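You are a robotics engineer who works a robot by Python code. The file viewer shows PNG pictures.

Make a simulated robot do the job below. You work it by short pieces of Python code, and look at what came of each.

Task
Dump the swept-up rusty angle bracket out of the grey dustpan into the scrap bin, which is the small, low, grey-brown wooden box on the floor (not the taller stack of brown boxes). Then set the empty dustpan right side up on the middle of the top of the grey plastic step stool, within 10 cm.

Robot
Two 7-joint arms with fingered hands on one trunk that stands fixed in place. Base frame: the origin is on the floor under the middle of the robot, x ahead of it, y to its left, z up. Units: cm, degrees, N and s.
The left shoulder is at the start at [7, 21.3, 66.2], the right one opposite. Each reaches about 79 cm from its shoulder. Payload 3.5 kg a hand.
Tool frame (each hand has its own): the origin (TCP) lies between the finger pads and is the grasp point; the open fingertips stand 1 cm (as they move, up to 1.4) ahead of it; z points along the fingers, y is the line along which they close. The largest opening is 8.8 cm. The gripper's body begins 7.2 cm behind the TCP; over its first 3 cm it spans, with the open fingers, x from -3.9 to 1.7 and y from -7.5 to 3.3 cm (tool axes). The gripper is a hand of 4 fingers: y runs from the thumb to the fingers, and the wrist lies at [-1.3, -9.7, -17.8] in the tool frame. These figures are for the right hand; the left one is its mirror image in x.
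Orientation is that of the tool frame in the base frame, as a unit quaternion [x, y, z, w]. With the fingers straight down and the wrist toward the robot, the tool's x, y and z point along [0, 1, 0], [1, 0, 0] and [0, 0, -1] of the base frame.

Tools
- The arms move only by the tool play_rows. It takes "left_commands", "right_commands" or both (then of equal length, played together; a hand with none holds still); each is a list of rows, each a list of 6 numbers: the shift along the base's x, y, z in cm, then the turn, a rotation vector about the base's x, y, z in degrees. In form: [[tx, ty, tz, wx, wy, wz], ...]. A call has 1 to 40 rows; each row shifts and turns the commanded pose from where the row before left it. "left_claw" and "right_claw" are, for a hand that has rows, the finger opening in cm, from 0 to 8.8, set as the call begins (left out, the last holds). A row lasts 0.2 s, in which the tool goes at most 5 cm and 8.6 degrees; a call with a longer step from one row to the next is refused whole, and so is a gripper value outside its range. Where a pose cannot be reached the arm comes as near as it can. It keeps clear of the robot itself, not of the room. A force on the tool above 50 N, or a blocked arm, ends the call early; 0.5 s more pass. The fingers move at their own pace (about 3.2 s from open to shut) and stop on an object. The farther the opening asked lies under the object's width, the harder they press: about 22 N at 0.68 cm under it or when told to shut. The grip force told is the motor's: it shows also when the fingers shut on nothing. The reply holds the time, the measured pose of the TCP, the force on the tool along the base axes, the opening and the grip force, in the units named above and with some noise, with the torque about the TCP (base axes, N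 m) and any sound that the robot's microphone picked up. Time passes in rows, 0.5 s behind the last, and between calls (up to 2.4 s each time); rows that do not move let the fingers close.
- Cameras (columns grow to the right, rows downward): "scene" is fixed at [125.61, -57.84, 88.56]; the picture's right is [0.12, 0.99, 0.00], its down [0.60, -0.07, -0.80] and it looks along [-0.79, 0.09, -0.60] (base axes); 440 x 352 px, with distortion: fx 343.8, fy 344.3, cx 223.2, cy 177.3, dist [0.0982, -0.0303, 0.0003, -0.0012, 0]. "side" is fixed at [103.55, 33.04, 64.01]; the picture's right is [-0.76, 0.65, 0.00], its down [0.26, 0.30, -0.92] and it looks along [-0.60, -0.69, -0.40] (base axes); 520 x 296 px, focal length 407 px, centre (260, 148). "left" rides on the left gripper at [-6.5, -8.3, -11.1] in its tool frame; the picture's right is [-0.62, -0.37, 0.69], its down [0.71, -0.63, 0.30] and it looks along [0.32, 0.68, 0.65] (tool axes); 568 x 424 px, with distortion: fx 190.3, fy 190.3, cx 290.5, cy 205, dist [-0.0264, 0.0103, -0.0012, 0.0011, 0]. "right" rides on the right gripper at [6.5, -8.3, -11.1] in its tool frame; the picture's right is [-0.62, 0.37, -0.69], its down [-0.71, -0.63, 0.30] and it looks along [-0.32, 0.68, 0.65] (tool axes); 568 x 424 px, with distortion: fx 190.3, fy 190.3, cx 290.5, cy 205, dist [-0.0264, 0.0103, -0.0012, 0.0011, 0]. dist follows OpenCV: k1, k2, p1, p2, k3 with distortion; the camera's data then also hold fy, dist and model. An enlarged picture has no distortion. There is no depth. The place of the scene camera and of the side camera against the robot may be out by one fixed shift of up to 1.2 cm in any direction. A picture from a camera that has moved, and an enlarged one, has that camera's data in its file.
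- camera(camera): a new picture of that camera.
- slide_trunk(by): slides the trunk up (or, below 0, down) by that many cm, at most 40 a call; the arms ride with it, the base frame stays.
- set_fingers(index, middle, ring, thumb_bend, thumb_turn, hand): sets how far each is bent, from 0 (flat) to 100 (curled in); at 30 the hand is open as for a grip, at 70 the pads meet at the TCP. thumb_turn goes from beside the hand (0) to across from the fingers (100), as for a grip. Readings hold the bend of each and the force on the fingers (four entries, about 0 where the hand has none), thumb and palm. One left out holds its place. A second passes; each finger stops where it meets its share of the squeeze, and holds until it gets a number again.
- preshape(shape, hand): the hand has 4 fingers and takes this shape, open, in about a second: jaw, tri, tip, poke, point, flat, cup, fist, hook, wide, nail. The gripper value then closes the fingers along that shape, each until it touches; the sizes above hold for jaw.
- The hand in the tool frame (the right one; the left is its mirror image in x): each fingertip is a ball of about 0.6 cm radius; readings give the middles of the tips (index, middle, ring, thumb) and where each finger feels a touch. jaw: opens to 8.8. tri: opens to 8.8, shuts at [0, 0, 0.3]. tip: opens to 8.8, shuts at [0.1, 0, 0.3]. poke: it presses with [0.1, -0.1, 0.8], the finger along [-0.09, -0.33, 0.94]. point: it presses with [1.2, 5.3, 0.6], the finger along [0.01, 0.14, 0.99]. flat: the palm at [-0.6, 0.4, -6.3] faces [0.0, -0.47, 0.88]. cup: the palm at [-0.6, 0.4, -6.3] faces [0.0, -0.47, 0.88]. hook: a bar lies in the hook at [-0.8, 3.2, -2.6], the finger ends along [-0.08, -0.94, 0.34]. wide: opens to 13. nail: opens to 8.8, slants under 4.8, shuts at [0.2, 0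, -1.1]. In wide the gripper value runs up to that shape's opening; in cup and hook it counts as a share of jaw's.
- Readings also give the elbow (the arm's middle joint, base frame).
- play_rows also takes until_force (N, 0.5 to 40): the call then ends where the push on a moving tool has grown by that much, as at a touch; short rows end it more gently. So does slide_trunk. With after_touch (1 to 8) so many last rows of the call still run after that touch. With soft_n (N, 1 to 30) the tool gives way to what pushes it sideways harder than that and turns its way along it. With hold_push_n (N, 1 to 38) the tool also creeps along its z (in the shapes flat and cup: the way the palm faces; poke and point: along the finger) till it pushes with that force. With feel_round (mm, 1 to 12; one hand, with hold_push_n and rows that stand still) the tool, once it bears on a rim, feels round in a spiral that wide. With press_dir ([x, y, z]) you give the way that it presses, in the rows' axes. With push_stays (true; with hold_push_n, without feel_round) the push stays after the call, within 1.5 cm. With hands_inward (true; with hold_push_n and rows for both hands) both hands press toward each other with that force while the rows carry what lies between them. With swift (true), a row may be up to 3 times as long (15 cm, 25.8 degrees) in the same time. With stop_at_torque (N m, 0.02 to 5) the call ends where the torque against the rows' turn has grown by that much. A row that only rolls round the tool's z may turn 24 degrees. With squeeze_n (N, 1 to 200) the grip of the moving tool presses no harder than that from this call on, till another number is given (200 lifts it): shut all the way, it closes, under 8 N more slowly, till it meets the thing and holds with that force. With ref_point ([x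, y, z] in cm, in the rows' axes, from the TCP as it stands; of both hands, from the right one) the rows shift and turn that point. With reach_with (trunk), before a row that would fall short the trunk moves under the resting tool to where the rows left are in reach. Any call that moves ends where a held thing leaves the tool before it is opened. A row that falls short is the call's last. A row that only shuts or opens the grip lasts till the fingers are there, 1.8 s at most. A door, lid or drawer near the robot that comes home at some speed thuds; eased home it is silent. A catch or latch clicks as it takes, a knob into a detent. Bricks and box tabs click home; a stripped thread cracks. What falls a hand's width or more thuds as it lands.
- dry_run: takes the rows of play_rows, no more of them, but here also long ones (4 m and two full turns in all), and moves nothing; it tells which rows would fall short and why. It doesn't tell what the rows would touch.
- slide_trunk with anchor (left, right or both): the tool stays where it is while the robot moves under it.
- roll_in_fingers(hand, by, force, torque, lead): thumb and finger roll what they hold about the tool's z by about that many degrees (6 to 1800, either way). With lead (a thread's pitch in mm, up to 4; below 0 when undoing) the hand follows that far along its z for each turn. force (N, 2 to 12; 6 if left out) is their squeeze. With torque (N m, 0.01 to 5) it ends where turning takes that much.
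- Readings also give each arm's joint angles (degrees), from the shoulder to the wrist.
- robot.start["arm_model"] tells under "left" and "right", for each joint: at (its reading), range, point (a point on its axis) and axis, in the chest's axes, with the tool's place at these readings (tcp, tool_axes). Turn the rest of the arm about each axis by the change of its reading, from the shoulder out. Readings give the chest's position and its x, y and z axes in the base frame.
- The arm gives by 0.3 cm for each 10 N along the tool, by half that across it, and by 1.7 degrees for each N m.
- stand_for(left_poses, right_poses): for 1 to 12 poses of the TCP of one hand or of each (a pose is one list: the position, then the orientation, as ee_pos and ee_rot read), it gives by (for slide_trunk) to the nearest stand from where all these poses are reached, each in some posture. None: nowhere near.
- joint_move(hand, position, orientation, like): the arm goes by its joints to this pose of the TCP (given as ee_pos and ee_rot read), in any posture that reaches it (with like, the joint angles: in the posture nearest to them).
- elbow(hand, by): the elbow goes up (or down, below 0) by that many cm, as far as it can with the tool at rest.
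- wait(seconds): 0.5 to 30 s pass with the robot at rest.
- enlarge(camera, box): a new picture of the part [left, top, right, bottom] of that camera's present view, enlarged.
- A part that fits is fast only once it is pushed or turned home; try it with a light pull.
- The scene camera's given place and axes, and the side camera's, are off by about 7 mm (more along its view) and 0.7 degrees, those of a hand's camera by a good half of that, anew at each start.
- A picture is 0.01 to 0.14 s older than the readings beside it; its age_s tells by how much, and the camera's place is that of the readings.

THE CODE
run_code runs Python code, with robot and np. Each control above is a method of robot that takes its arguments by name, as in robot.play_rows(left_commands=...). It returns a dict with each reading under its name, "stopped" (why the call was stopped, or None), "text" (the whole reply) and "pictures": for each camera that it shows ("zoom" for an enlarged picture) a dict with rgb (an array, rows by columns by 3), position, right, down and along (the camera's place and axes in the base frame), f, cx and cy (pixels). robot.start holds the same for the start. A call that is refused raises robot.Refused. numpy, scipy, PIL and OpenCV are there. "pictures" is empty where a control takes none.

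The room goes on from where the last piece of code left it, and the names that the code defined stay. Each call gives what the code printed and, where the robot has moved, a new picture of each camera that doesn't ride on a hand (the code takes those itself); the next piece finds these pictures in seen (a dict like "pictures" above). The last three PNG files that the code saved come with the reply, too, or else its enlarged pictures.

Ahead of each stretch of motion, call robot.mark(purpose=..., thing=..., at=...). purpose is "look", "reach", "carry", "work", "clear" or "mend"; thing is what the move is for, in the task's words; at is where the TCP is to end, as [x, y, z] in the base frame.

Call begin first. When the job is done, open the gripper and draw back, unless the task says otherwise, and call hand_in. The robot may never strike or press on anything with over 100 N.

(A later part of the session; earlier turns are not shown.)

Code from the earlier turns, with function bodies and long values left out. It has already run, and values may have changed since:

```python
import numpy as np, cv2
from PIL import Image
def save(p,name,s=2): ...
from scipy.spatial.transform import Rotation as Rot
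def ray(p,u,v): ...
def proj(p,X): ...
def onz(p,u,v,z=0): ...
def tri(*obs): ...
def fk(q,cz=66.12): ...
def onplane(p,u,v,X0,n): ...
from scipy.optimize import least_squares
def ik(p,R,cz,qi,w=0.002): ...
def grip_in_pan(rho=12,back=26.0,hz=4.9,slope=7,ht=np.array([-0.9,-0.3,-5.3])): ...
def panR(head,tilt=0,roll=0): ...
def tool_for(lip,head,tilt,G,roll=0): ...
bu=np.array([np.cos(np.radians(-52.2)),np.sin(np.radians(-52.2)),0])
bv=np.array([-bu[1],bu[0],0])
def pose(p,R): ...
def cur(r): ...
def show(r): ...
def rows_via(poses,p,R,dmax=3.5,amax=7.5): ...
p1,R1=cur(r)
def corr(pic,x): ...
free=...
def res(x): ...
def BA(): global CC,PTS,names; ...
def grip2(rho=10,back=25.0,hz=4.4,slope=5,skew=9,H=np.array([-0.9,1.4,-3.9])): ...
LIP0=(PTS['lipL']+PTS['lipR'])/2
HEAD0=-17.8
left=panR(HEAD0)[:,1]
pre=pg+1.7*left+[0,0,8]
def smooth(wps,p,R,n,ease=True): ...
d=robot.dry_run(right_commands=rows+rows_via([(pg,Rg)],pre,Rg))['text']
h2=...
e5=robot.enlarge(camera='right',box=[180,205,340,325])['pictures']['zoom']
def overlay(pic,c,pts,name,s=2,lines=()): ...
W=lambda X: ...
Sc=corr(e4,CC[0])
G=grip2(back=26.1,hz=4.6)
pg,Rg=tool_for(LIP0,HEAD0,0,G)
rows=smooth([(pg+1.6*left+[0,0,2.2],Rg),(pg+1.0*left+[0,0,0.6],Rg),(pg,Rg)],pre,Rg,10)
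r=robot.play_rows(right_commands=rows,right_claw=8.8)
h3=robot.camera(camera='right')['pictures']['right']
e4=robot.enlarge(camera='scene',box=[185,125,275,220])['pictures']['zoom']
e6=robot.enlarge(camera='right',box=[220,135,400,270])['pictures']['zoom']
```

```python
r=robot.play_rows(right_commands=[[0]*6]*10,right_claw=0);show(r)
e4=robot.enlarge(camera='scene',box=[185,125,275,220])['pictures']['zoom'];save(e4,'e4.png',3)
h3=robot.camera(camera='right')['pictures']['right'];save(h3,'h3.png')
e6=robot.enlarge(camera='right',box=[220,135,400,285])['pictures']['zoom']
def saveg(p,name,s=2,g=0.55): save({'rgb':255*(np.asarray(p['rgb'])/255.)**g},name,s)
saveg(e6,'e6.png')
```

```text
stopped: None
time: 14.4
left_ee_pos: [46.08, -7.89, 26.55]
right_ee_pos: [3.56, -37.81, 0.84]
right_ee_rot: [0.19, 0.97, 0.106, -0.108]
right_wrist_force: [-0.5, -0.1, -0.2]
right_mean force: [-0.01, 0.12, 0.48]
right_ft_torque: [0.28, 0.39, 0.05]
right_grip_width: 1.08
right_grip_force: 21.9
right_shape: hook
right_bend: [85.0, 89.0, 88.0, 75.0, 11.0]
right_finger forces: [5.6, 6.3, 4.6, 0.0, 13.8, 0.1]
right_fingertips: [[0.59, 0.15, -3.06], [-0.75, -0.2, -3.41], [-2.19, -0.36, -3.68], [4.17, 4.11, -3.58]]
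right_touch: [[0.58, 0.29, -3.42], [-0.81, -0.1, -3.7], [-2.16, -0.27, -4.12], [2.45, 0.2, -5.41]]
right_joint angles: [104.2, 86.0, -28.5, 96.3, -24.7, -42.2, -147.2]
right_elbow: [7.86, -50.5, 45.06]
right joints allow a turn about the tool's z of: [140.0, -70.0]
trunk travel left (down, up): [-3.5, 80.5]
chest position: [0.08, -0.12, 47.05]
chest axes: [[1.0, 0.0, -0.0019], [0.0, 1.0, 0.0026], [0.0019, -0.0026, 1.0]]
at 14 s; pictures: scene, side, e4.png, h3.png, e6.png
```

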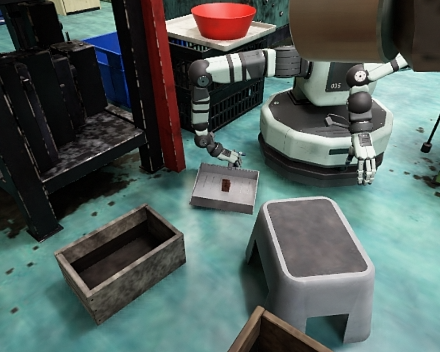

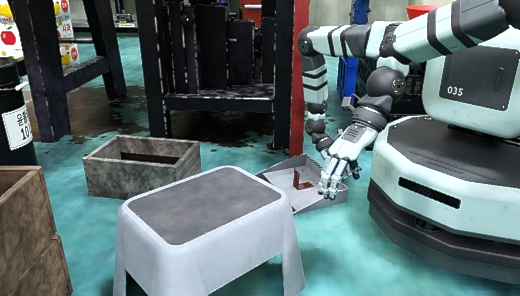

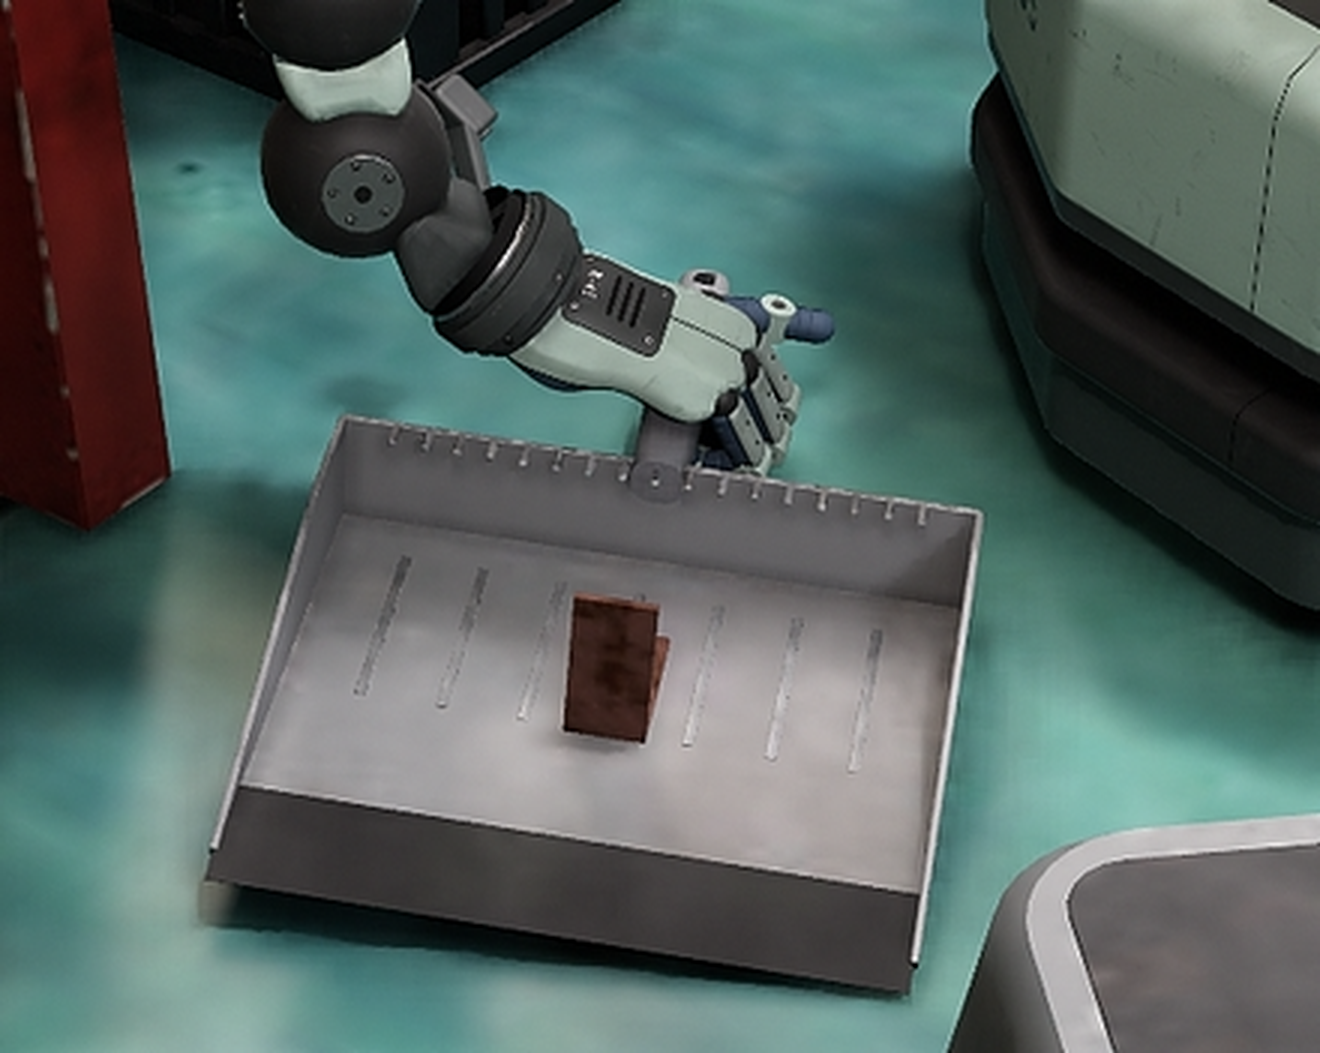

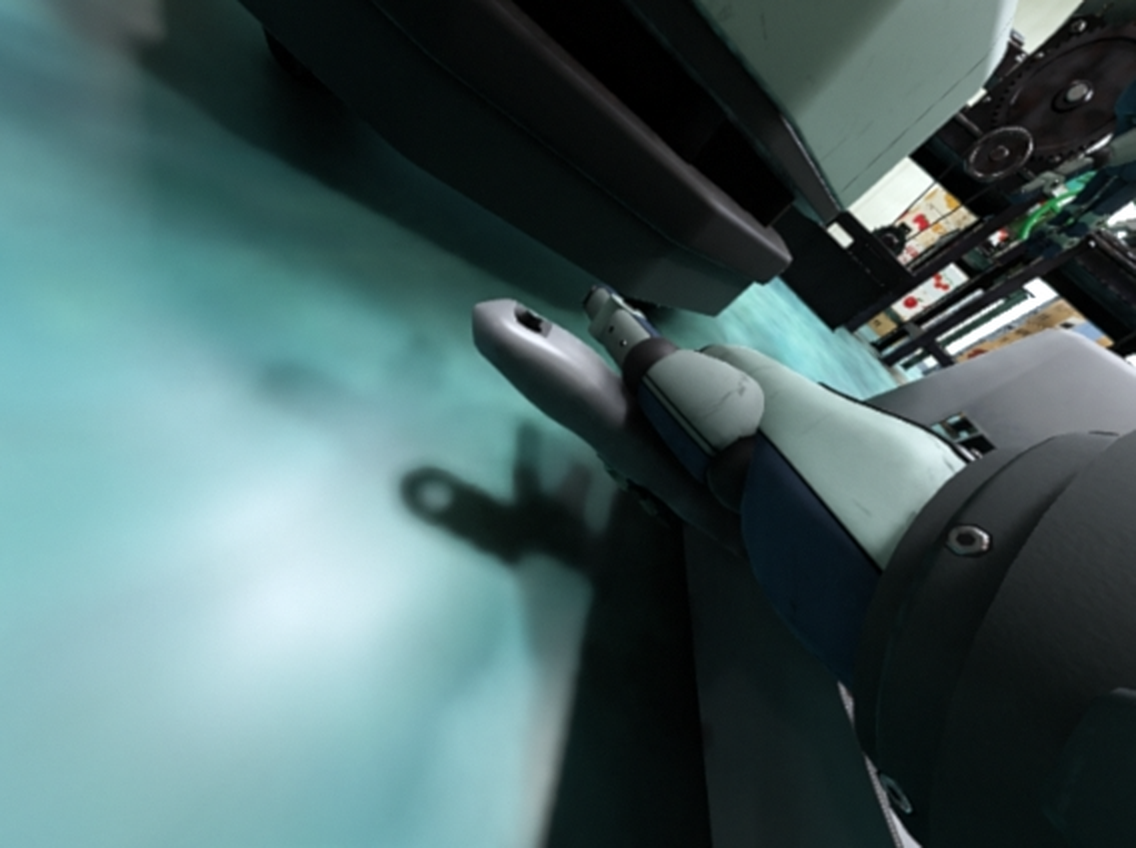

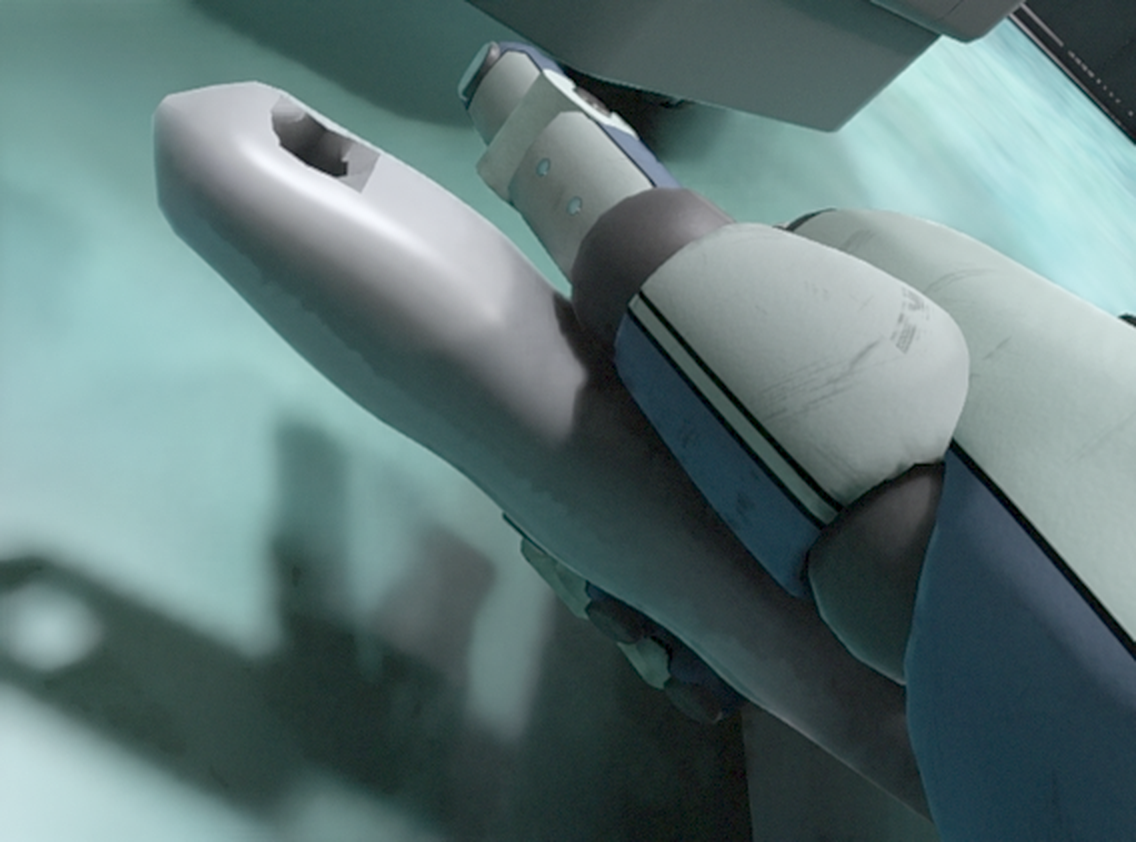

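```python
PM={n:panR(HEAD0).T@(PTS[n]-LIP0) for n in ('hole','disc','bR','bL','brT1','brE','lipL','lipR')}
def fitpan(obs,x0):
    def f(x):
        Rp=panR(*x[3:]);out=[]
        for c,pic,n,u,v in obs:
            o,d=ray(corr(pic,CC[c]),u,v);out+=list(np.cross(d,x[:3]+Rp@PM[n]-o))
        return np.array(out)
    s=least_squares(f,x0);return s.x,np.abs(s.fun).max()
x,e=fitpan([(0,e4,n,u/3,v/3) for n,u,v in (('lipR',204,879),('lipL',909,992),('bR',339,417),('bL',983,511),('disc',655,481),('hole',706,277),('brT1',572,596),('brE',669,637))]+[(2,e6,'hole',317/2,141/2)],np.r_[LIP0,HEAD0,0,0])
print(x,e)
fw=panR(HEAD0)[:,0]
pc,Rc=pg+[1.5,-0.5,9],Rot.from_rotvec(-3*left+2*fw,degrees=True).as_matrix()@Rg
rows=smooth([(pc,Rc)],pg,Rg,9)
robot.mark(purpose='carry',thing='grey dustpan with the rusty angle bracket',at=[65,-47,25])
r=robot.play_rows(right_commands=rows);show(r)
e4=robot.enlarge(camera='scene',box=[180,100,280,205])['pictures']['zoom'];save(e4,'e4.png',3)
e7=robot.enlarge(camera='side',box=[235,100,365,200])['pictures']['zoom'];save(e7,'e7.png',2)
e6=robot.enlarge(camera='right',box=[220,135,400,285])['pictures']['zoom'];saveg(e6,'e6.png')
```

```text
[ 30.47 -47.     1.08 -16.07  -0.44  -3.52] 0.11834553057607877
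stopped: None
time: 16.8
left_ee_pos: [46.08, -7.9, 26.55]
right_ee_pos: [5.2, -38.22, 9.95]
right_ee_rot: [0.185, 0.972, 0.118, -0.08]
right_wrist_force: [-0.3, 0.1, -3.3]
right_ft_torque: [0.2, 0.46, -0.02]
right_grip_width: 0.85
right_grip_force: 21.9
right_shape: hook
right_bend: [87.0, 91.0, 91.0, 75.0, 11.0]
right_finger forces: [8.9, 6.9, 5.6, 0.1, 18.1, 0.0]
right_fingertips: [[0.5, -0.21, -3.13], [-0.83, -0.47, -3.55], [-2.2, -0.64, -4.0], [4.17, 4.11, -3.58]]
right_touch: [[0.6, -0.02, -3.57], [-0.77, -0.25, -3.88], [-2.23, -0.53, -4.22], [2.32, -0.03, -5.55]]
right_joint angles: [108.9, 67.1, -58.3, 107.4, -61.5, -39.7, -137.5]
right_elbow: [16.05, -49.57, 48.68]
right joints allow a turn about the tool's z of: [120.0, -50.0]
trunk travel left (down, up): [-3.5, 80.5]
chest position: [0.09, -0.13, 47.05]
chest axes: [[1.0, 0.0, -0.0021], [0.0, 1.0, 0.0027], [0.0021, -0.0027, 1.0]]
at 17 s; pictures: scene, side, e4.png, e7.png, e6.png
```

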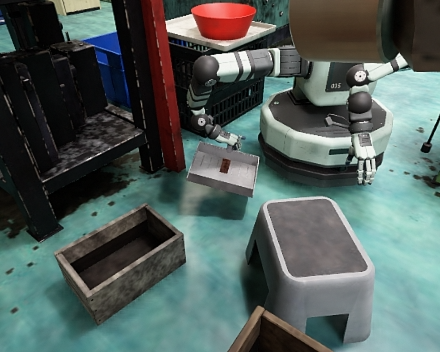

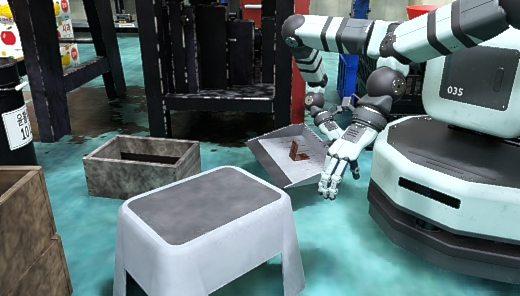

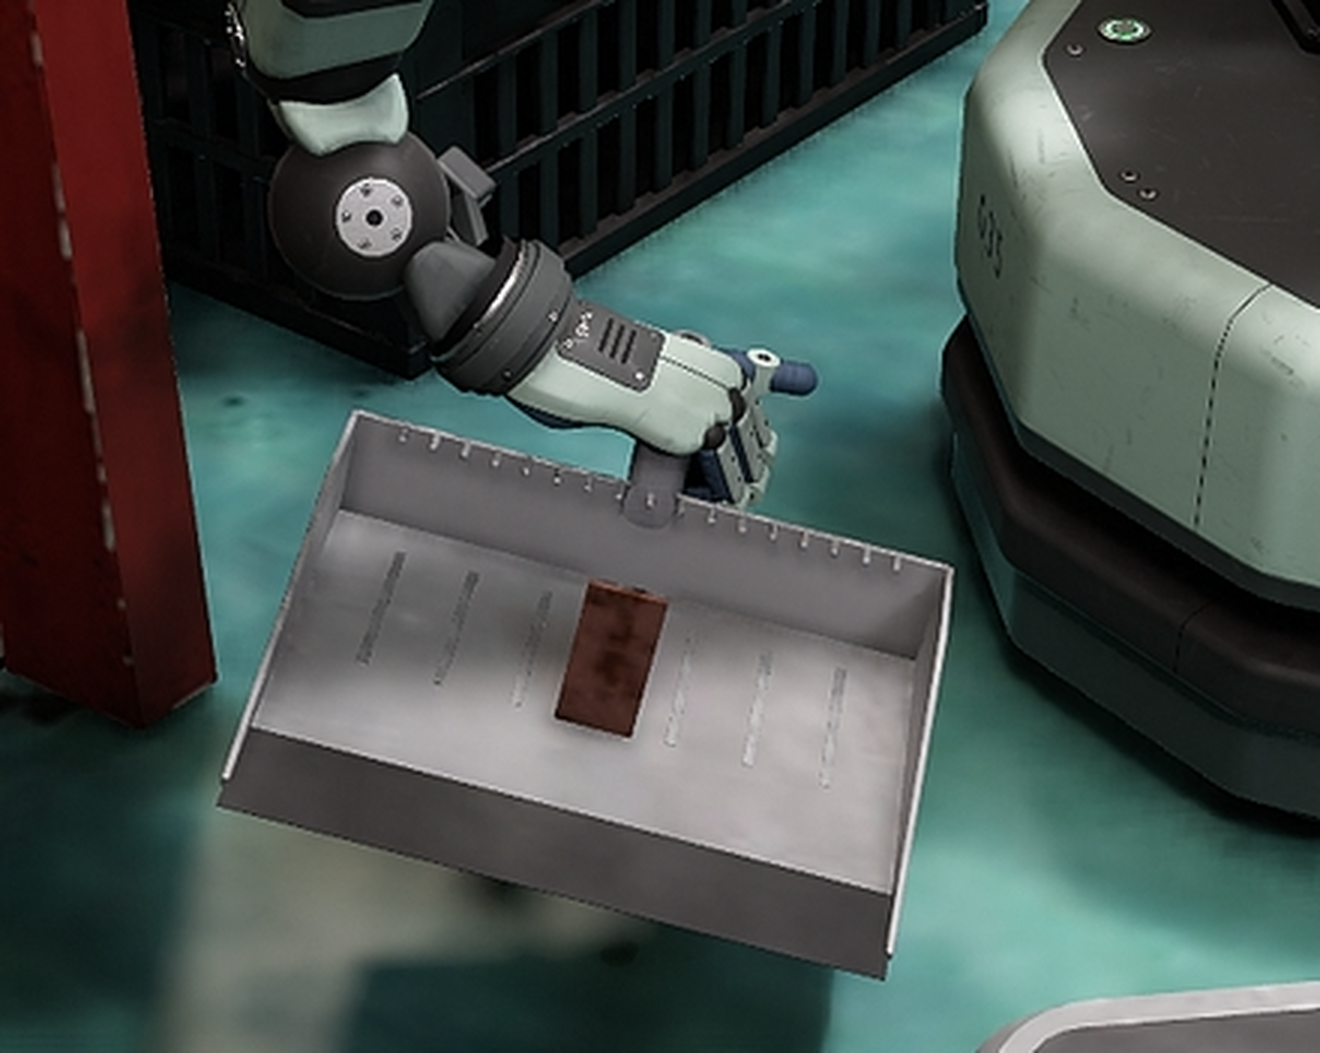

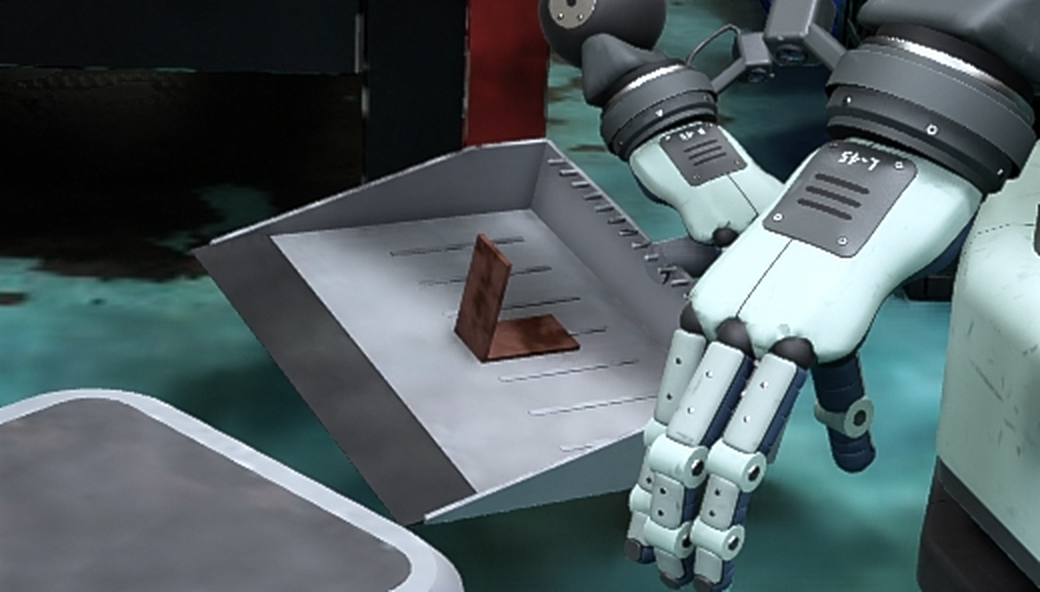

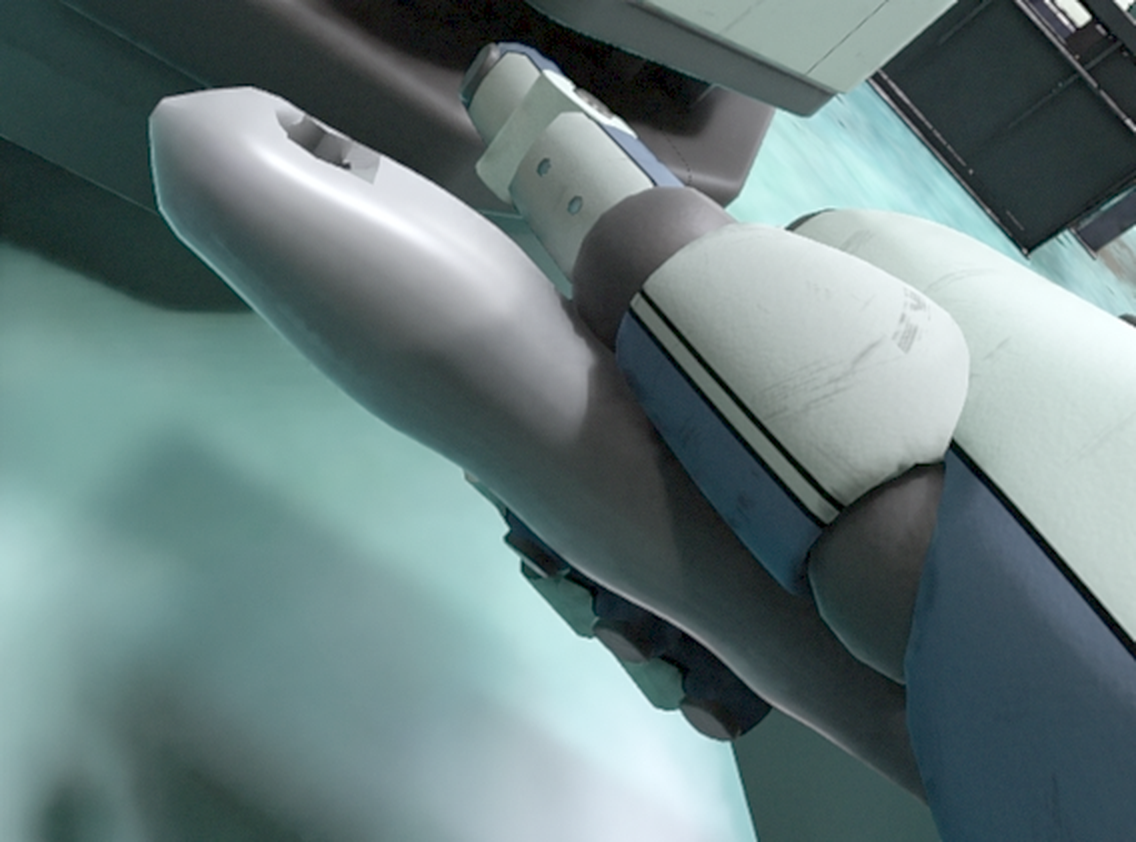

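```python
obs=[(0,e4,n,u/3,v/3) for n,u,v in (('lipR',216,805),('lipL',886,980),('bR',355,412),('bL',954,567),('disc',649,505),('brT1',589,582))]+[(2,e6,'hole',322/2,140/2)]+[(1,e7,n,u/2,v/2) for n,u,v in (('lipR',192,249),('bR',547,139),('brT1',478,234),('brE',579,347))]
x,e=fitpan(obs,np.r_[LIP0+[0,0,10],HEAD0,0,0]);print(x,e)
pm,Rm=cur(r)
def getG(x,p,R): Rp=panR(*x[3:]);return Rp.T@(p-x[:3]),Rp.T@R
Gm=getG(x,pm,Rm);print(Gm)
for nm,P in (('root',[-21.5,0,4.1]),('ring',[-24.5,0,4.4]),('idx',[-27.5,0,4.65]),('thumb',[-29.3,0,4.8]),('end',[-33.5,0,5.2])):
    t=Gm[1].T@(np.array(P)-Gm[0]);d=t-[-0.6,0.4,-6.3];print(nm,t,'u,n',round(d@[0,.88,.47],2),round(d@[0,-.47,.88],2))
print(pc,pm,Rot.from_matrix(Rm@Rc.T).as_rotvec(degrees=True))
e4b=robot.enlarge(camera='scene',box=[180,100,280,205]);print(e4b['text']);e4b=e4b['pictures']['zoom'];save(e4b,'e4.png',3)
```

```text
[ 31.91 -47.5   12.02 -14.07  -3.82 -12.22] 0.12642334735257066
(array([-28.24,   2.49,   0.34]), array([[-0.96,  0.16, -0.24],
       [ 0.05,  0.91,  0.42],
       [ 0.28,  0.39, -0.88]]))
root [-5.53  0.3  -5.92] u,n 0.09 0.38
ring [-2.57 -0.07 -5.48] u,n -0.03 0.94
idx [ 0.38 -0.45 -5.  ] u,n -0.14 1.55
thumb [ 2.14 -0.68 -4.7 ] u,n -0.2 1.91
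end [ 6.28 -1.2  -4.07] u,n -0.36 2.72
[  5.27 -38.36   9.85] [  5.2  -38.22   9.95] [ 0.54  0.72 -0.18]
3.36 times; it has an f, cx and cy of its own
at 17 s; pictures: e4.png
```

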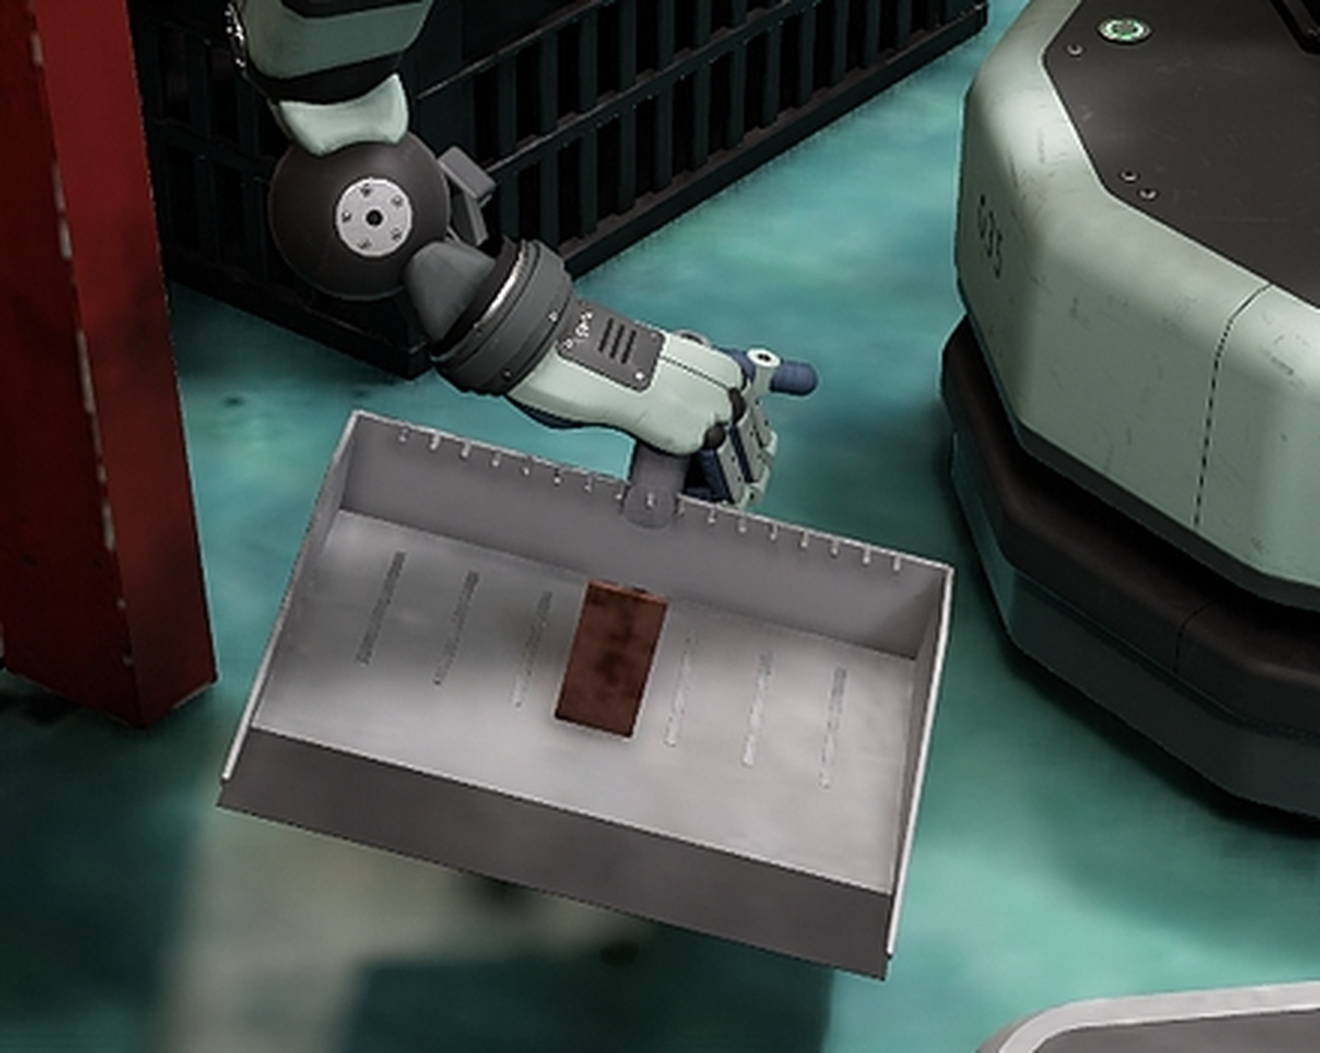

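```python
BC=np.mean([PTS[k] for k in 'ABCD'],0);ST=np.mean([PTS[k] for k in ('s0','s1','s2','s3')],0);print(BC,ST)
HP=-118;hd=panR(HP)[:,0]
lipP=BC-4*bu-4.5*hd
cloud=np.array([[x_,y_,0] for x_ in np.linspace(-21.5,0,6) for y_ in np.linspace(-12.2,12.2,7)]+[[-34,0,4],[-26,3,1.5],[-30,5,6],[-33,-11,6]])
def boxd(P,lo,hi): return np.linalg.norm(np.maximum(0,np.maximum(np.array(lo)-P,P-np.array(hi))),axis=1).min()
def check(rows,p,R,G_,every=2):
    for i,w in enumerate(rows):
        p=p+w[:3];R=Rot.from_rotvec(w[3:],degrees=True).as_matrix()@R
        Rp=R@G_[1].T;lip=p-Rp@G_[0];P=cloud@Rp.T+lip
        Pb=(P-BC)@np.stack([bu,bv,[0,0,1]],1)
        if i%every==0 or i==len(rows)-1: print(i,p,'lip',lip,Rot.from_matrix(Rp).as_euler('ZYX',degrees=True),'stool %.1f bin %.1f lefthand %.1f base %.1f'%(boxd(P,[49,-39,0],[81,-14,22]),boxd(Pb,[-15,-9.8,-13],[15,9.8,0]),boxd(P,[34,-17,25],[53,-3,60]),boxd(P,[-27,-25,0],[20,25,26])),'step %.1f %.1f'%(np.linalg.norm(w[:3]),np.linalg.norm(w[3:])))
    return p,R
wps=[(np.array([15,-39,17.]),panR(-27,-5,-1)@Gm[1]),(np.array([38,-43,26.5]),panR(-66,-5,0)@Gm[1]),(np.array([57,-46,27.5]),panR(-99,-2,0)@Gm[1]),tool_for(lipP+[0,0,11],HP,6,Gm)]
rows=smooth(wps,pm,Rm,27)
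pe,Re=check(rows,pm,Rm,Gm)
pour=smooth([tool_for(lipP+[0,0,z_],HP,t,Gm) for t,z_ in ((20,4.5),(35,3),(50,3),(62,3))],pe,Re,13)
check(pour,pe,Re,Gm)
print(robot.dry_run(right_commands=rows+pour)['text'])
```

```text
[ 53.86 -78.3   12.76] [ 64.77 -26.44  21.86]
0 [  5.91 -38.25  10.54] lip [ 32.46 -47.98  12.67] [-15.03  -3.99 -11.37] stool 13.3 bin 15.2 lefthand 23.8 base 5.9 step 0.9 1.2
2 [  9.53 -38.49  13.41] lip [ 35.18 -50.36  15.67] [-19.73  -4.67  -6.81] stool 9.6 bin 12.9 lefthand 22.3 base 6.8 step 2.8 3.8
4 [ 14.04 -38.9   16.45] lip [ 38.34 -53.35  18.65] [-25.67  -4.99  -1.81] stool 6.3 bin 10.8 lefthand 20.6 base 9.2 step 2.7 3.7
6 [ 18.77 -39.48  19.1 ] lip [ 41.18 -56.74  21.13] [-32.58  -4.92   1.19] stool 7.1 bin 9.9 lefthand 19.2 base 11.3 step 2.8 3.7
8 [ 23.68 -40.31  21.73] lip [ 43.5  -60.48  23.62] [-40.49  -4.72   2.16] stool 7.9 bin 10.8 lefthand 20.5 base 12.7 step 2.8 4.1
10 [ 28.71 -41.27  24.05] lip [ 45.26 -64.22  25.92] [-49.18  -4.65   1.79] stool 7.7 bin 12.8 lefthand 21.6 base 13.7 step 2.8 4.5
12 [ 33.84 -42.26  25.77] lip [ 46.49 -67.56  27.76] [-58.4   -4.79   0.79] stool 6.6 bin 14.8 lefthand 22.1 base 16.2 step 2.7 4.7
14 [ 39.04 -43.17  26.6 ] lip [ 47.33 -70.2   28.75] [-67.91  -5.05  -0.15] stool 8.3 bin 15.3 lefthand 21.5 base 19.8 step 2.7 4.8
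16 [ 44.38 -44.05  27.02] lip [ 48.06 -72.08  29.22] [-77.48  -5.09  -0.58] stool 10.2 bin 15.5 lefthand 21.7 base 20.7 step 2.7 4.8
18 [ 49.83 -44.92  27.33] lip [ 48.84 -73.19  29.23] [-86.96  -4.49  -0.51] stool 8.8 bin 15.4 lefthand 22.0 base 23.3 step 2.8 4.7
20 [ 55.3  -45.75  27.49] lip [ 49.78 -73.54  28.54] [-96.2   -2.8   -0.13] stool 8.9 bin 15.2 lefthand 22.3 base 27.5 step 2.8 4.7
22 [ 60.73 -46.52  27.45] lip [ 51.   -73.14  26.98] [-105.05    0.25    0.24] stool 9.2 bin 14.2 lefthand 21.4 base 32.7 step 2.7 4.7
24 [ 66.17 -47.23  27.22] lip [ 52.6  -72.01  24.85] [-113.66    4.11    0.23] stool 9.5 bin 12.1 lefthand 21.0 base 37.5 step 2.7 4.7
26 [ 68.89 -47.57  27.05] lip [ 53.53 -71.16  23.76] [-118.    6.    0.] stool 8.6 bin 11.0 lefthand 21.4 base 39.2 step 0.9 1.6
0 [ 68.84 -47.67  27.05] lip [ 53.52 -71.17  22.93] [-118.     7.7    0. ] stool 8.5 bin 10.2 lefthand 21.6 base 39.3 step 0.1 1.7
2 [ 68.39 -48.51  27.15] lip [ 53.51 -71.2   18.95] [-118.     16.18    0.  ] stool 8.8 bin 6.2 lefthand 23.1 base 39.3 step 0.6 5.1
4 [ 67.54 -50.11  28.69] lip [ 53.54 -71.15  15.84] [-118.     26.36    0.  ] stool 10.0 bin 3.1 lefthand 25.5 base 39.5 step 1.7 5.1
6 [ 66.28 -52.47  32.78] lip [ 53.53 -71.15  15.69] [-118.     36.55    0.  ] stool 12.9 bin 2.9 lefthand 28.8 base 39.9 step 2.4 5.1
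8 [ 64.69 -55.47  36.53] lip [ 53.52 -71.18  15.74] [-118.     46.73    0.  ] stool 16.4 bin 3.0 lefthand 32.9 base 40.8 step 2.6 5.1
10 [ 62.84 -58.95  39.59] lip [ 53.54 -71.14  15.74] [-118.     56.91    0.  ] stool 19.9 bin 3.0 lefthand 37.5 base 42.0 step 2.5 5.1
12 [ 61.81 -60.89  40.85] lip [ 53.53 -71.16  15.76] [-118.   62.    0.] stool 21.4 bin 3.0 lefthand 39.5 base 42.7 step 0.8 1.7
every row is in reach
right fingertips at the last pose, as now bent (base frame): [[59.2, -62.6, 42.0], [58.5, -62.8, 40.7], [57.9, -63.1, 39.5], [62.1, -65.6, 45.8]]
at 17 s; pictures: scene, side
```

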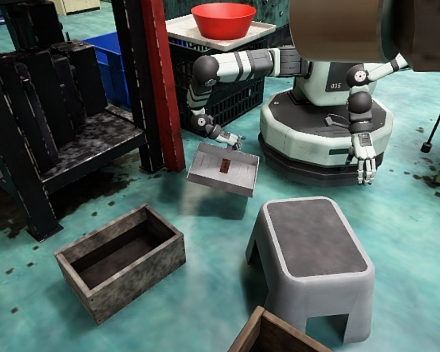

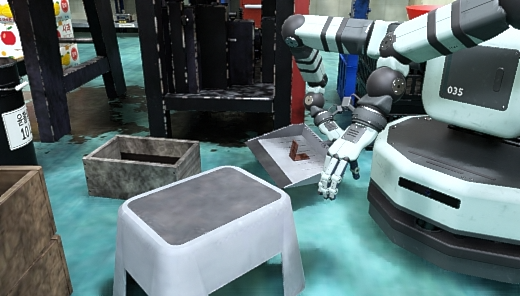

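```python
robot.mark(purpose='carry',thing='grey dustpan with the rusty angle bracket',at=[float(v) for v in pe])
r=robot.play_rows(right_commands=rows);show(r)
e4=robot.enlarge(camera='scene',box=[50,150,260,335])['pictures']['zoom'];save(e4,'e4.png',3)
e7=robot.enlarge(camera='side',box=[70,70,260,200])['pictures']['zoom'];save(e7,'e7.png',2)
e6=robot.enlarge(camera='right',box=[220,135,400,285])['pictures']['zoom'];saveg(e6,'e6.png')
```

```text
stopped: None
time: 23.0
left_ee_pos: [46.09, -7.89, 26.55]
right_ee_pos: [68.95, -47.67, 26.79]
right_ee_rot: [0.857, 0.438, 0.259, 0.083]
right_wrist_force: [0.9, 0.2, -2.6]
right_ft_torque: [0.38, -0.36, -0.01]
right_grip_width: 0.73
right_grip_force: 22.3
right_shape: hook
right_bend: [88.0, 92.0, 93.0, 75.0, 10.0]
right_finger forces: [8.3, 8.2, 6.4, 0.0, 19.4, 0.5]
right_fingertips: [[0.49, -0.28, -3.3], [-0.84, -0.54, -3.77], [-2.24, -0.85, -4.24], [4.17, 4.11, -3.58]]
right_touch: [[0.59, -0.3, -3.6], [-0.85, -0.44, -4.11], [-2.08, -0.76, -4.56], [2.3, -0.07, -5.68]]
right_joint angles: [119.2, 33.3, -0.5, 70.8, -2.4, 17.1, 5.7]
right_elbow: [29.95, -37.22, 56.61]
right joints allow a turn about the tool's z of: [70.0, -50.0]
trunk travel left (down, up): [-3.5, 80.5]
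chest position: [0.13, -0.13, 47.25]
chest axes: [[1.0, 0.0, -0.0039], [0.0, 1.0, 0.0024], [0.0039, -0.0024, 1.0]]
at 23 s; pictures: scene, side, e4.png, e7.png, e6.png
```

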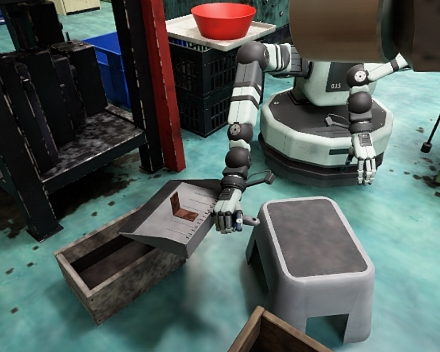

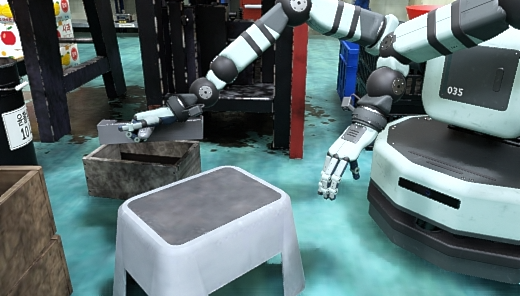

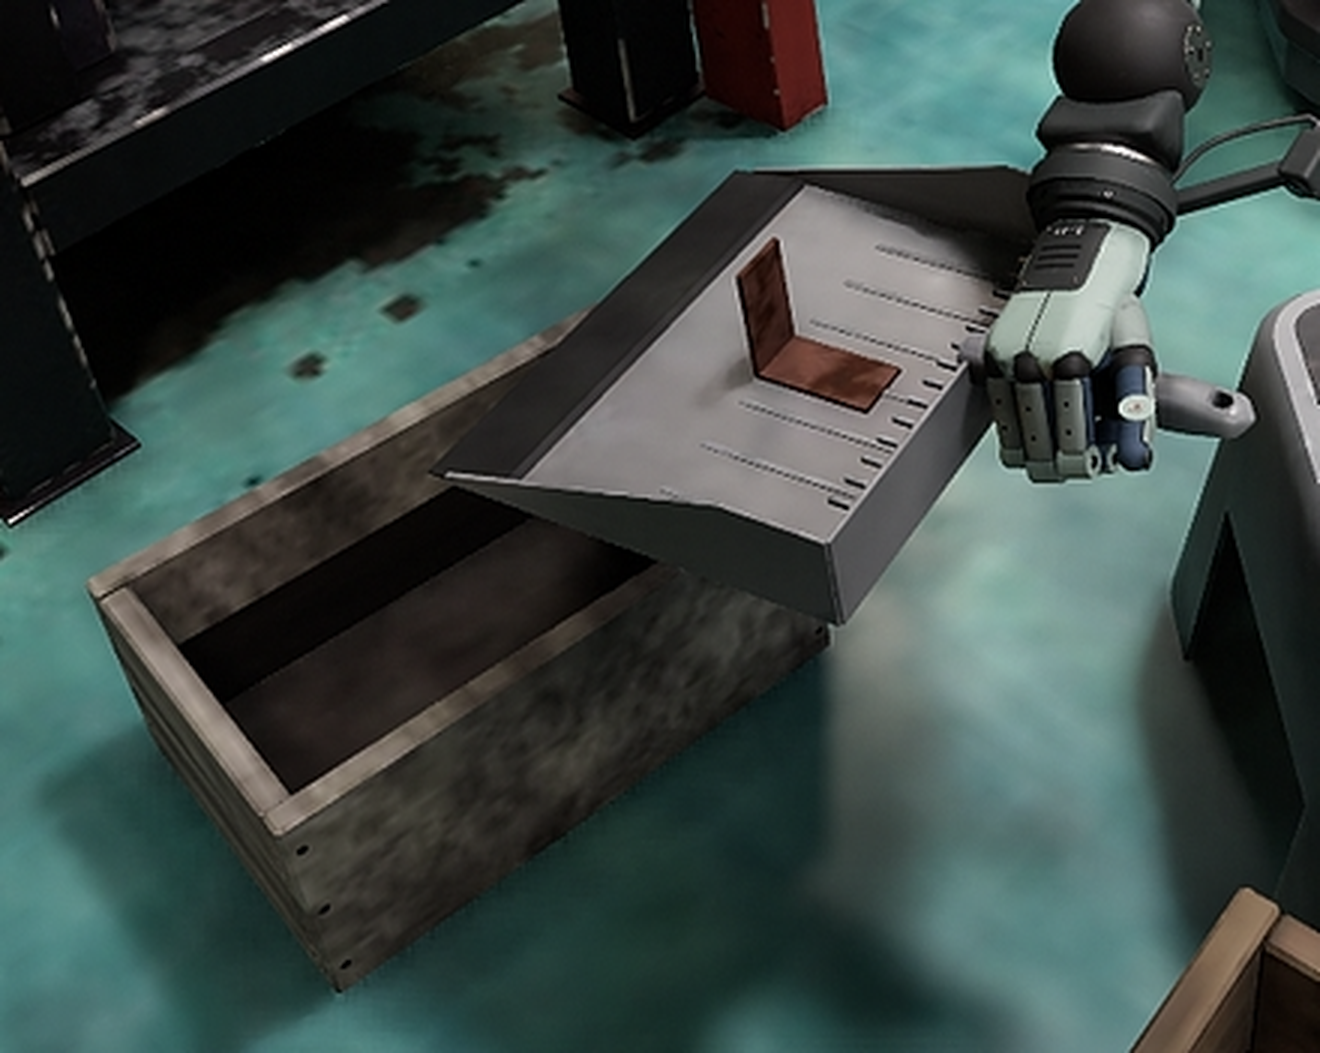

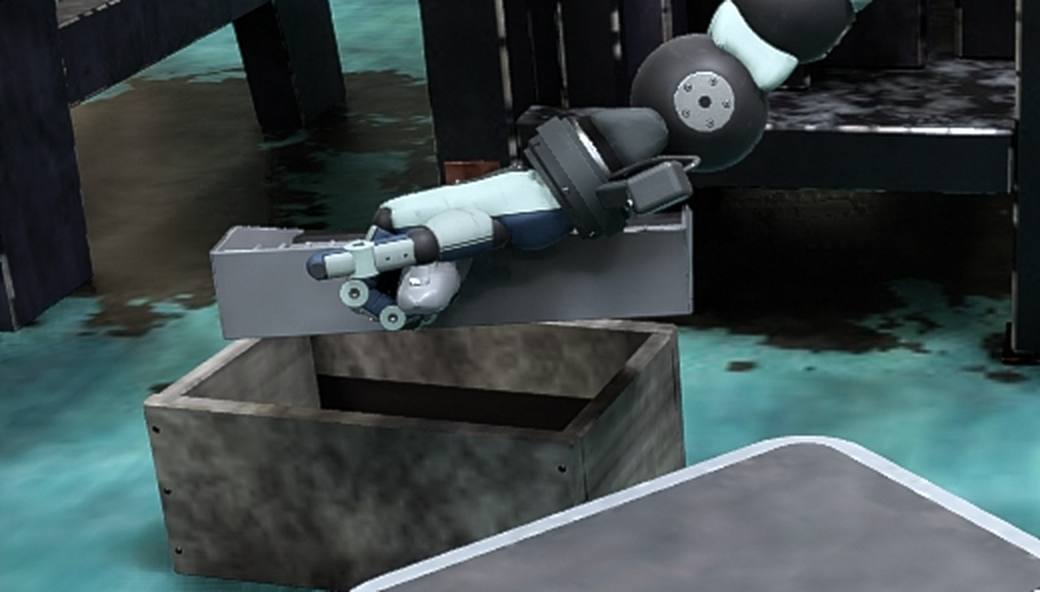

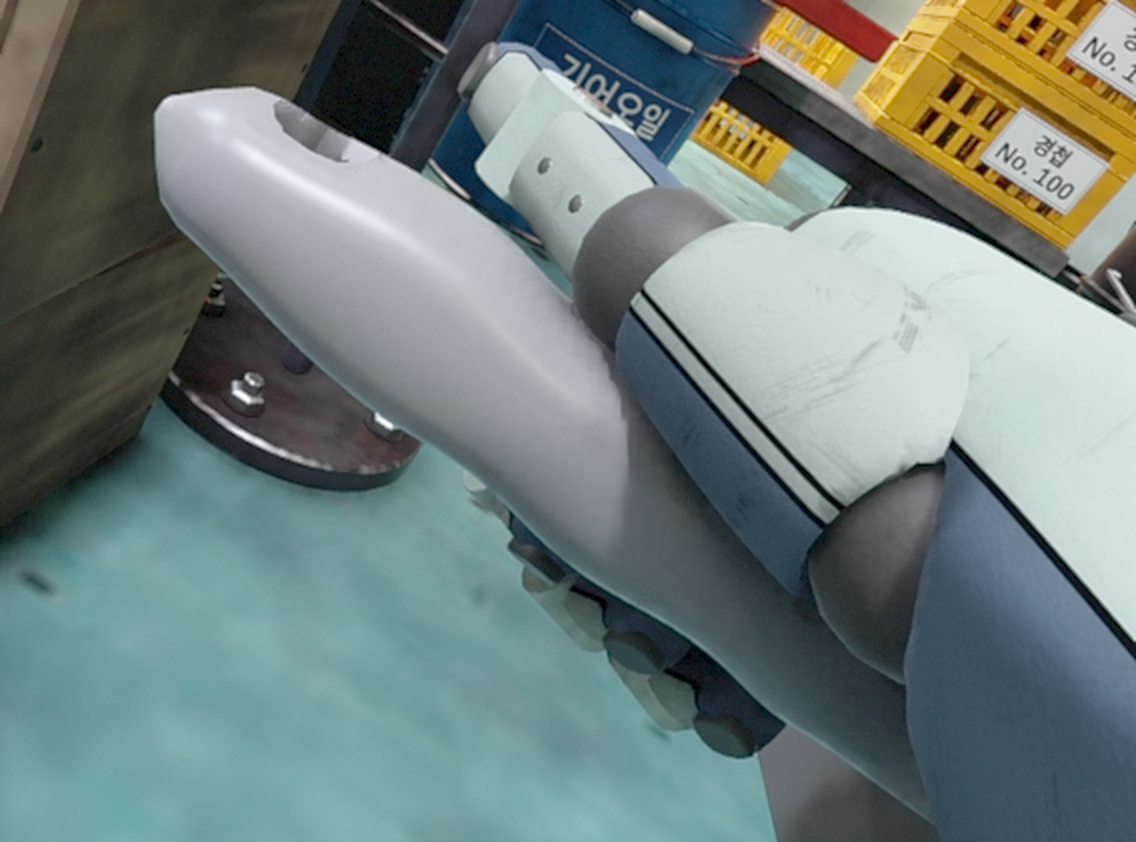

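```python
PM['bLb']=np.array([-21.5,12.1,0]);PM['bRb']=np.array([-21.5,-12.1,0])
obs=[(0,e4,n,u/3,v/3) for n,u,v in (('lipR',736,171),('lipL',428,473),('bL',830,542),('bLb',839,625),('hole',1224,399),('brT1',775,238),('brE',868,406))]+[(1,e7,n,u/2,v/2) for n,u,v in (('bL',211,253),('bLb',223,339),('bRb',693,313),('hole',418,281))]
pm,Rm=cur(r)
x,e=fitpan(obs,np.r_[lipP+[0,0,11],HP,6,0]);print(x,e)
Gm=getG(x,pm,Rm);print(Gm)
print('lip in bin',(x[:3]-BC)@np.stack([bu,bv,[0,0,1]],1))
HP=-116;hd=panR(HP)[:,0];lipP=BC-3.5*bu-4.5*hd
pour=smooth([tool_for(lipP+[0,0,z_],HP,t,Gm) for t,z_ in ((17,4),(28,2.3),(40,2.3),(52,2.3))],pm,Rm,22)
pe,Re=check(pour,pm,Rm,Gm,3)
more=smooth([tool_for(lipP+[0,0,2.3],HP,t,Gm) for t in (60,68)],pe,Re,6)
print(robot.dry_run(right_commands=pour+more)['text'])
```

```text
[  51.11  -70.18   24.57 -123.31    3.86   -0.47] 0.2148020530107928
(array([-28.69,   2.55,   0.31]), array([[-0.95,  0.09, -0.3 ],
       [-0.04,  0.92,  0.39],
       [ 0.31,  0.38, -0.87]]))
lip in bin [-8.11  2.8  11.81]
0 [ 68.91 -47.67  26.58] lip [ 51.24 -70.28  23.99] [-122.9     4.59   -0.49] stool 7.7 bin 11.1 lefthand 21.2 base 38.6 step 0.2 0.8
3 [ 68.5  -47.77  25.61] lip [ 52.53 -71.12  20.18] [-119.2    10.32   -0.39] stool 8.0 bin 7.3 lefthand 22.0 base 38.8 step 0.3 2.6
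6 [ 67.97 -48.03  25.44] lip [ 53.69 -71.49  16.75] [-116.     17.01    0.  ] stool 8.7 bin 4.0 lefthand 23.2 base 39.0 step 0.2 2.4
9 [ 67.36 -49.2   27.43] lip [ 53.79 -71.51  15.28] [-115.71   24.43    0.07] stool 9.8 bin 2.5 lefthand 25.1 base 39.2 step 1.1 2.5
12 [ 66.58 -50.88  30.37] lip [ 53.65 -71.44  14.89] [-116.14   32.04   -0.04] stool 11.5 bin 2.1 lefthand 27.4 base 39.4 step 1.2 2.5
15 [ 65.6  -52.89  33.55] lip [ 53.69 -71.49  15.06] [-116.01   39.5    -0.  ] stool 14.0 bin 2.3 lefthand 30.2 base 39.9 step 1.3 2.5
18 [ 64.47 -55.21  36.24] lip [ 53.71 -71.48  15.04] [-115.97   47.      0.01] stool 16.5 bin 2.3 lefthand 33.4 base 40.7 step 1.3 2.5
21 [ 63.62 -56.95  37.86] lip [ 53.69 -71.49  15.06] [-116.   52.   -0.] stool 18.2 bin 2.3 lefthand 35.7 base 41.3 step 0.4 0.8
every row is in reach
right fingertips at the last pose, as now bent (base frame): [[57.8, -65.0, 42.7], [57.2, -65.3, 41.3], [56.7, -65.4, 40.0], [60.4, -68.2, 46.6]]
at 23 s; pictures: scene, side
```

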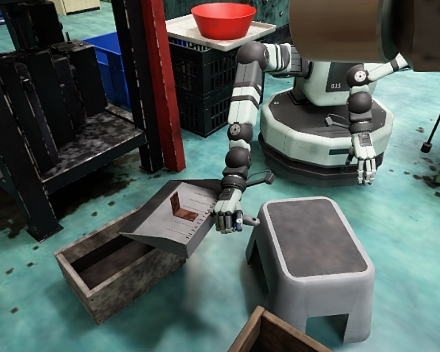

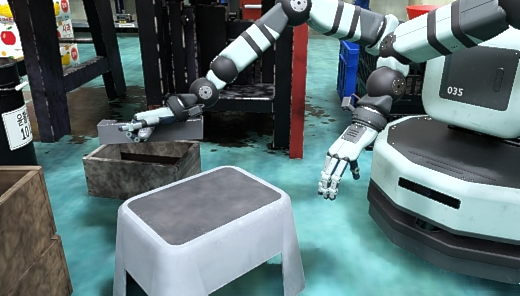

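```python
HP=-117;hd=panR(HP)[:,0];lipP=BC-2.5*bu-4.5*hd
pour=smooth([tool_for(lipP+[0,0,z_],HP,t,Gm) for t,z_ in ((17,4.5),(28,2.5),(40,2.4),(50,2.4))],pm,Rm,21)
d=robot.dry_run(right_commands=pour)['text'];print(d)
pe,Re=tool_for(lipP+[0,0,2.4],HP,50,Gm)
if d.startswith('every row'):
    robot.mark(purpose='work',thing='dump the rusty angle bracket into the scrap bin',at=[float(v) for v in pe])
    r=robot.play_rows(right_commands=pour);show(r)
    e4=robot.enlarge(camera='scene',box=[40,125,250,335])['pictures']['zoom'];saveg(e4,'e4.png',3,0.7)
    e7=robot.enlarge(camera='side',box=[60,40,260,200])['pictures']['zoom'];save(e7,'e7.png',3)
```

```text
every row is in reach
right fingertips at the last pose, as now bent (base frame): [[62.3, -58.7, 39.1], [61.5, -59.3, 37.9], [60.8, -59.8, 36.8], [65.5, -60.8, 43.4]]
stopped: None
time: 27.9
left_ee_pos: [46.09, -7.89, 26.55]
right_ee_pos: [64.93, -57.27, 37.52]
right_ee_rot: [0.743, 0.342, 0.559, -0.136]
right_wrist_force: [-0.1, 0.1, -3.0]
right_ft_torque: [0.23, -0.2, 0.0]
right_grip_width: 0.45
right_grip_force: 21.6
right_shape: hook
right_bend: [89.0, 93.0, 94.0, 75.0, 10.0]
right_finger forces: [10.5, 8.2, 5.7, 0.1, 18.5, 4.3]
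right_fingertips: [[0.56, -0.46, -3.27], [-0.79, -0.7, -3.83], [-2.21, -1.02, -4.41], [4.29, 4.12, -3.59]]
right_touch: [[0.71, -0.33, -3.53], [-0.74, -0.64, -4.06], [-2.08, -0.93, -4.68], [2.21, -0.33, -5.75]]
right_joint angles: [108.9, 60.1, 15.1, 44.2, -39.7, -10.5, 24.1]
right_elbow: [22.37, -46.02, 49.21]
right joints allow a turn about the tool's z of: [70.0, -10.0]
trunk travel left (down, up): [-3.5, 80.5]
chest position: [0.11, -0.16, 47.25]
chest axes: [[1.0, 0.0, -0.0035], [0.0, 1.0, 0.003], [0.0035, -0.003, 1.0]]
heard: thud
at 28 s; pictures: scene, side, e4.png, e7.png
```

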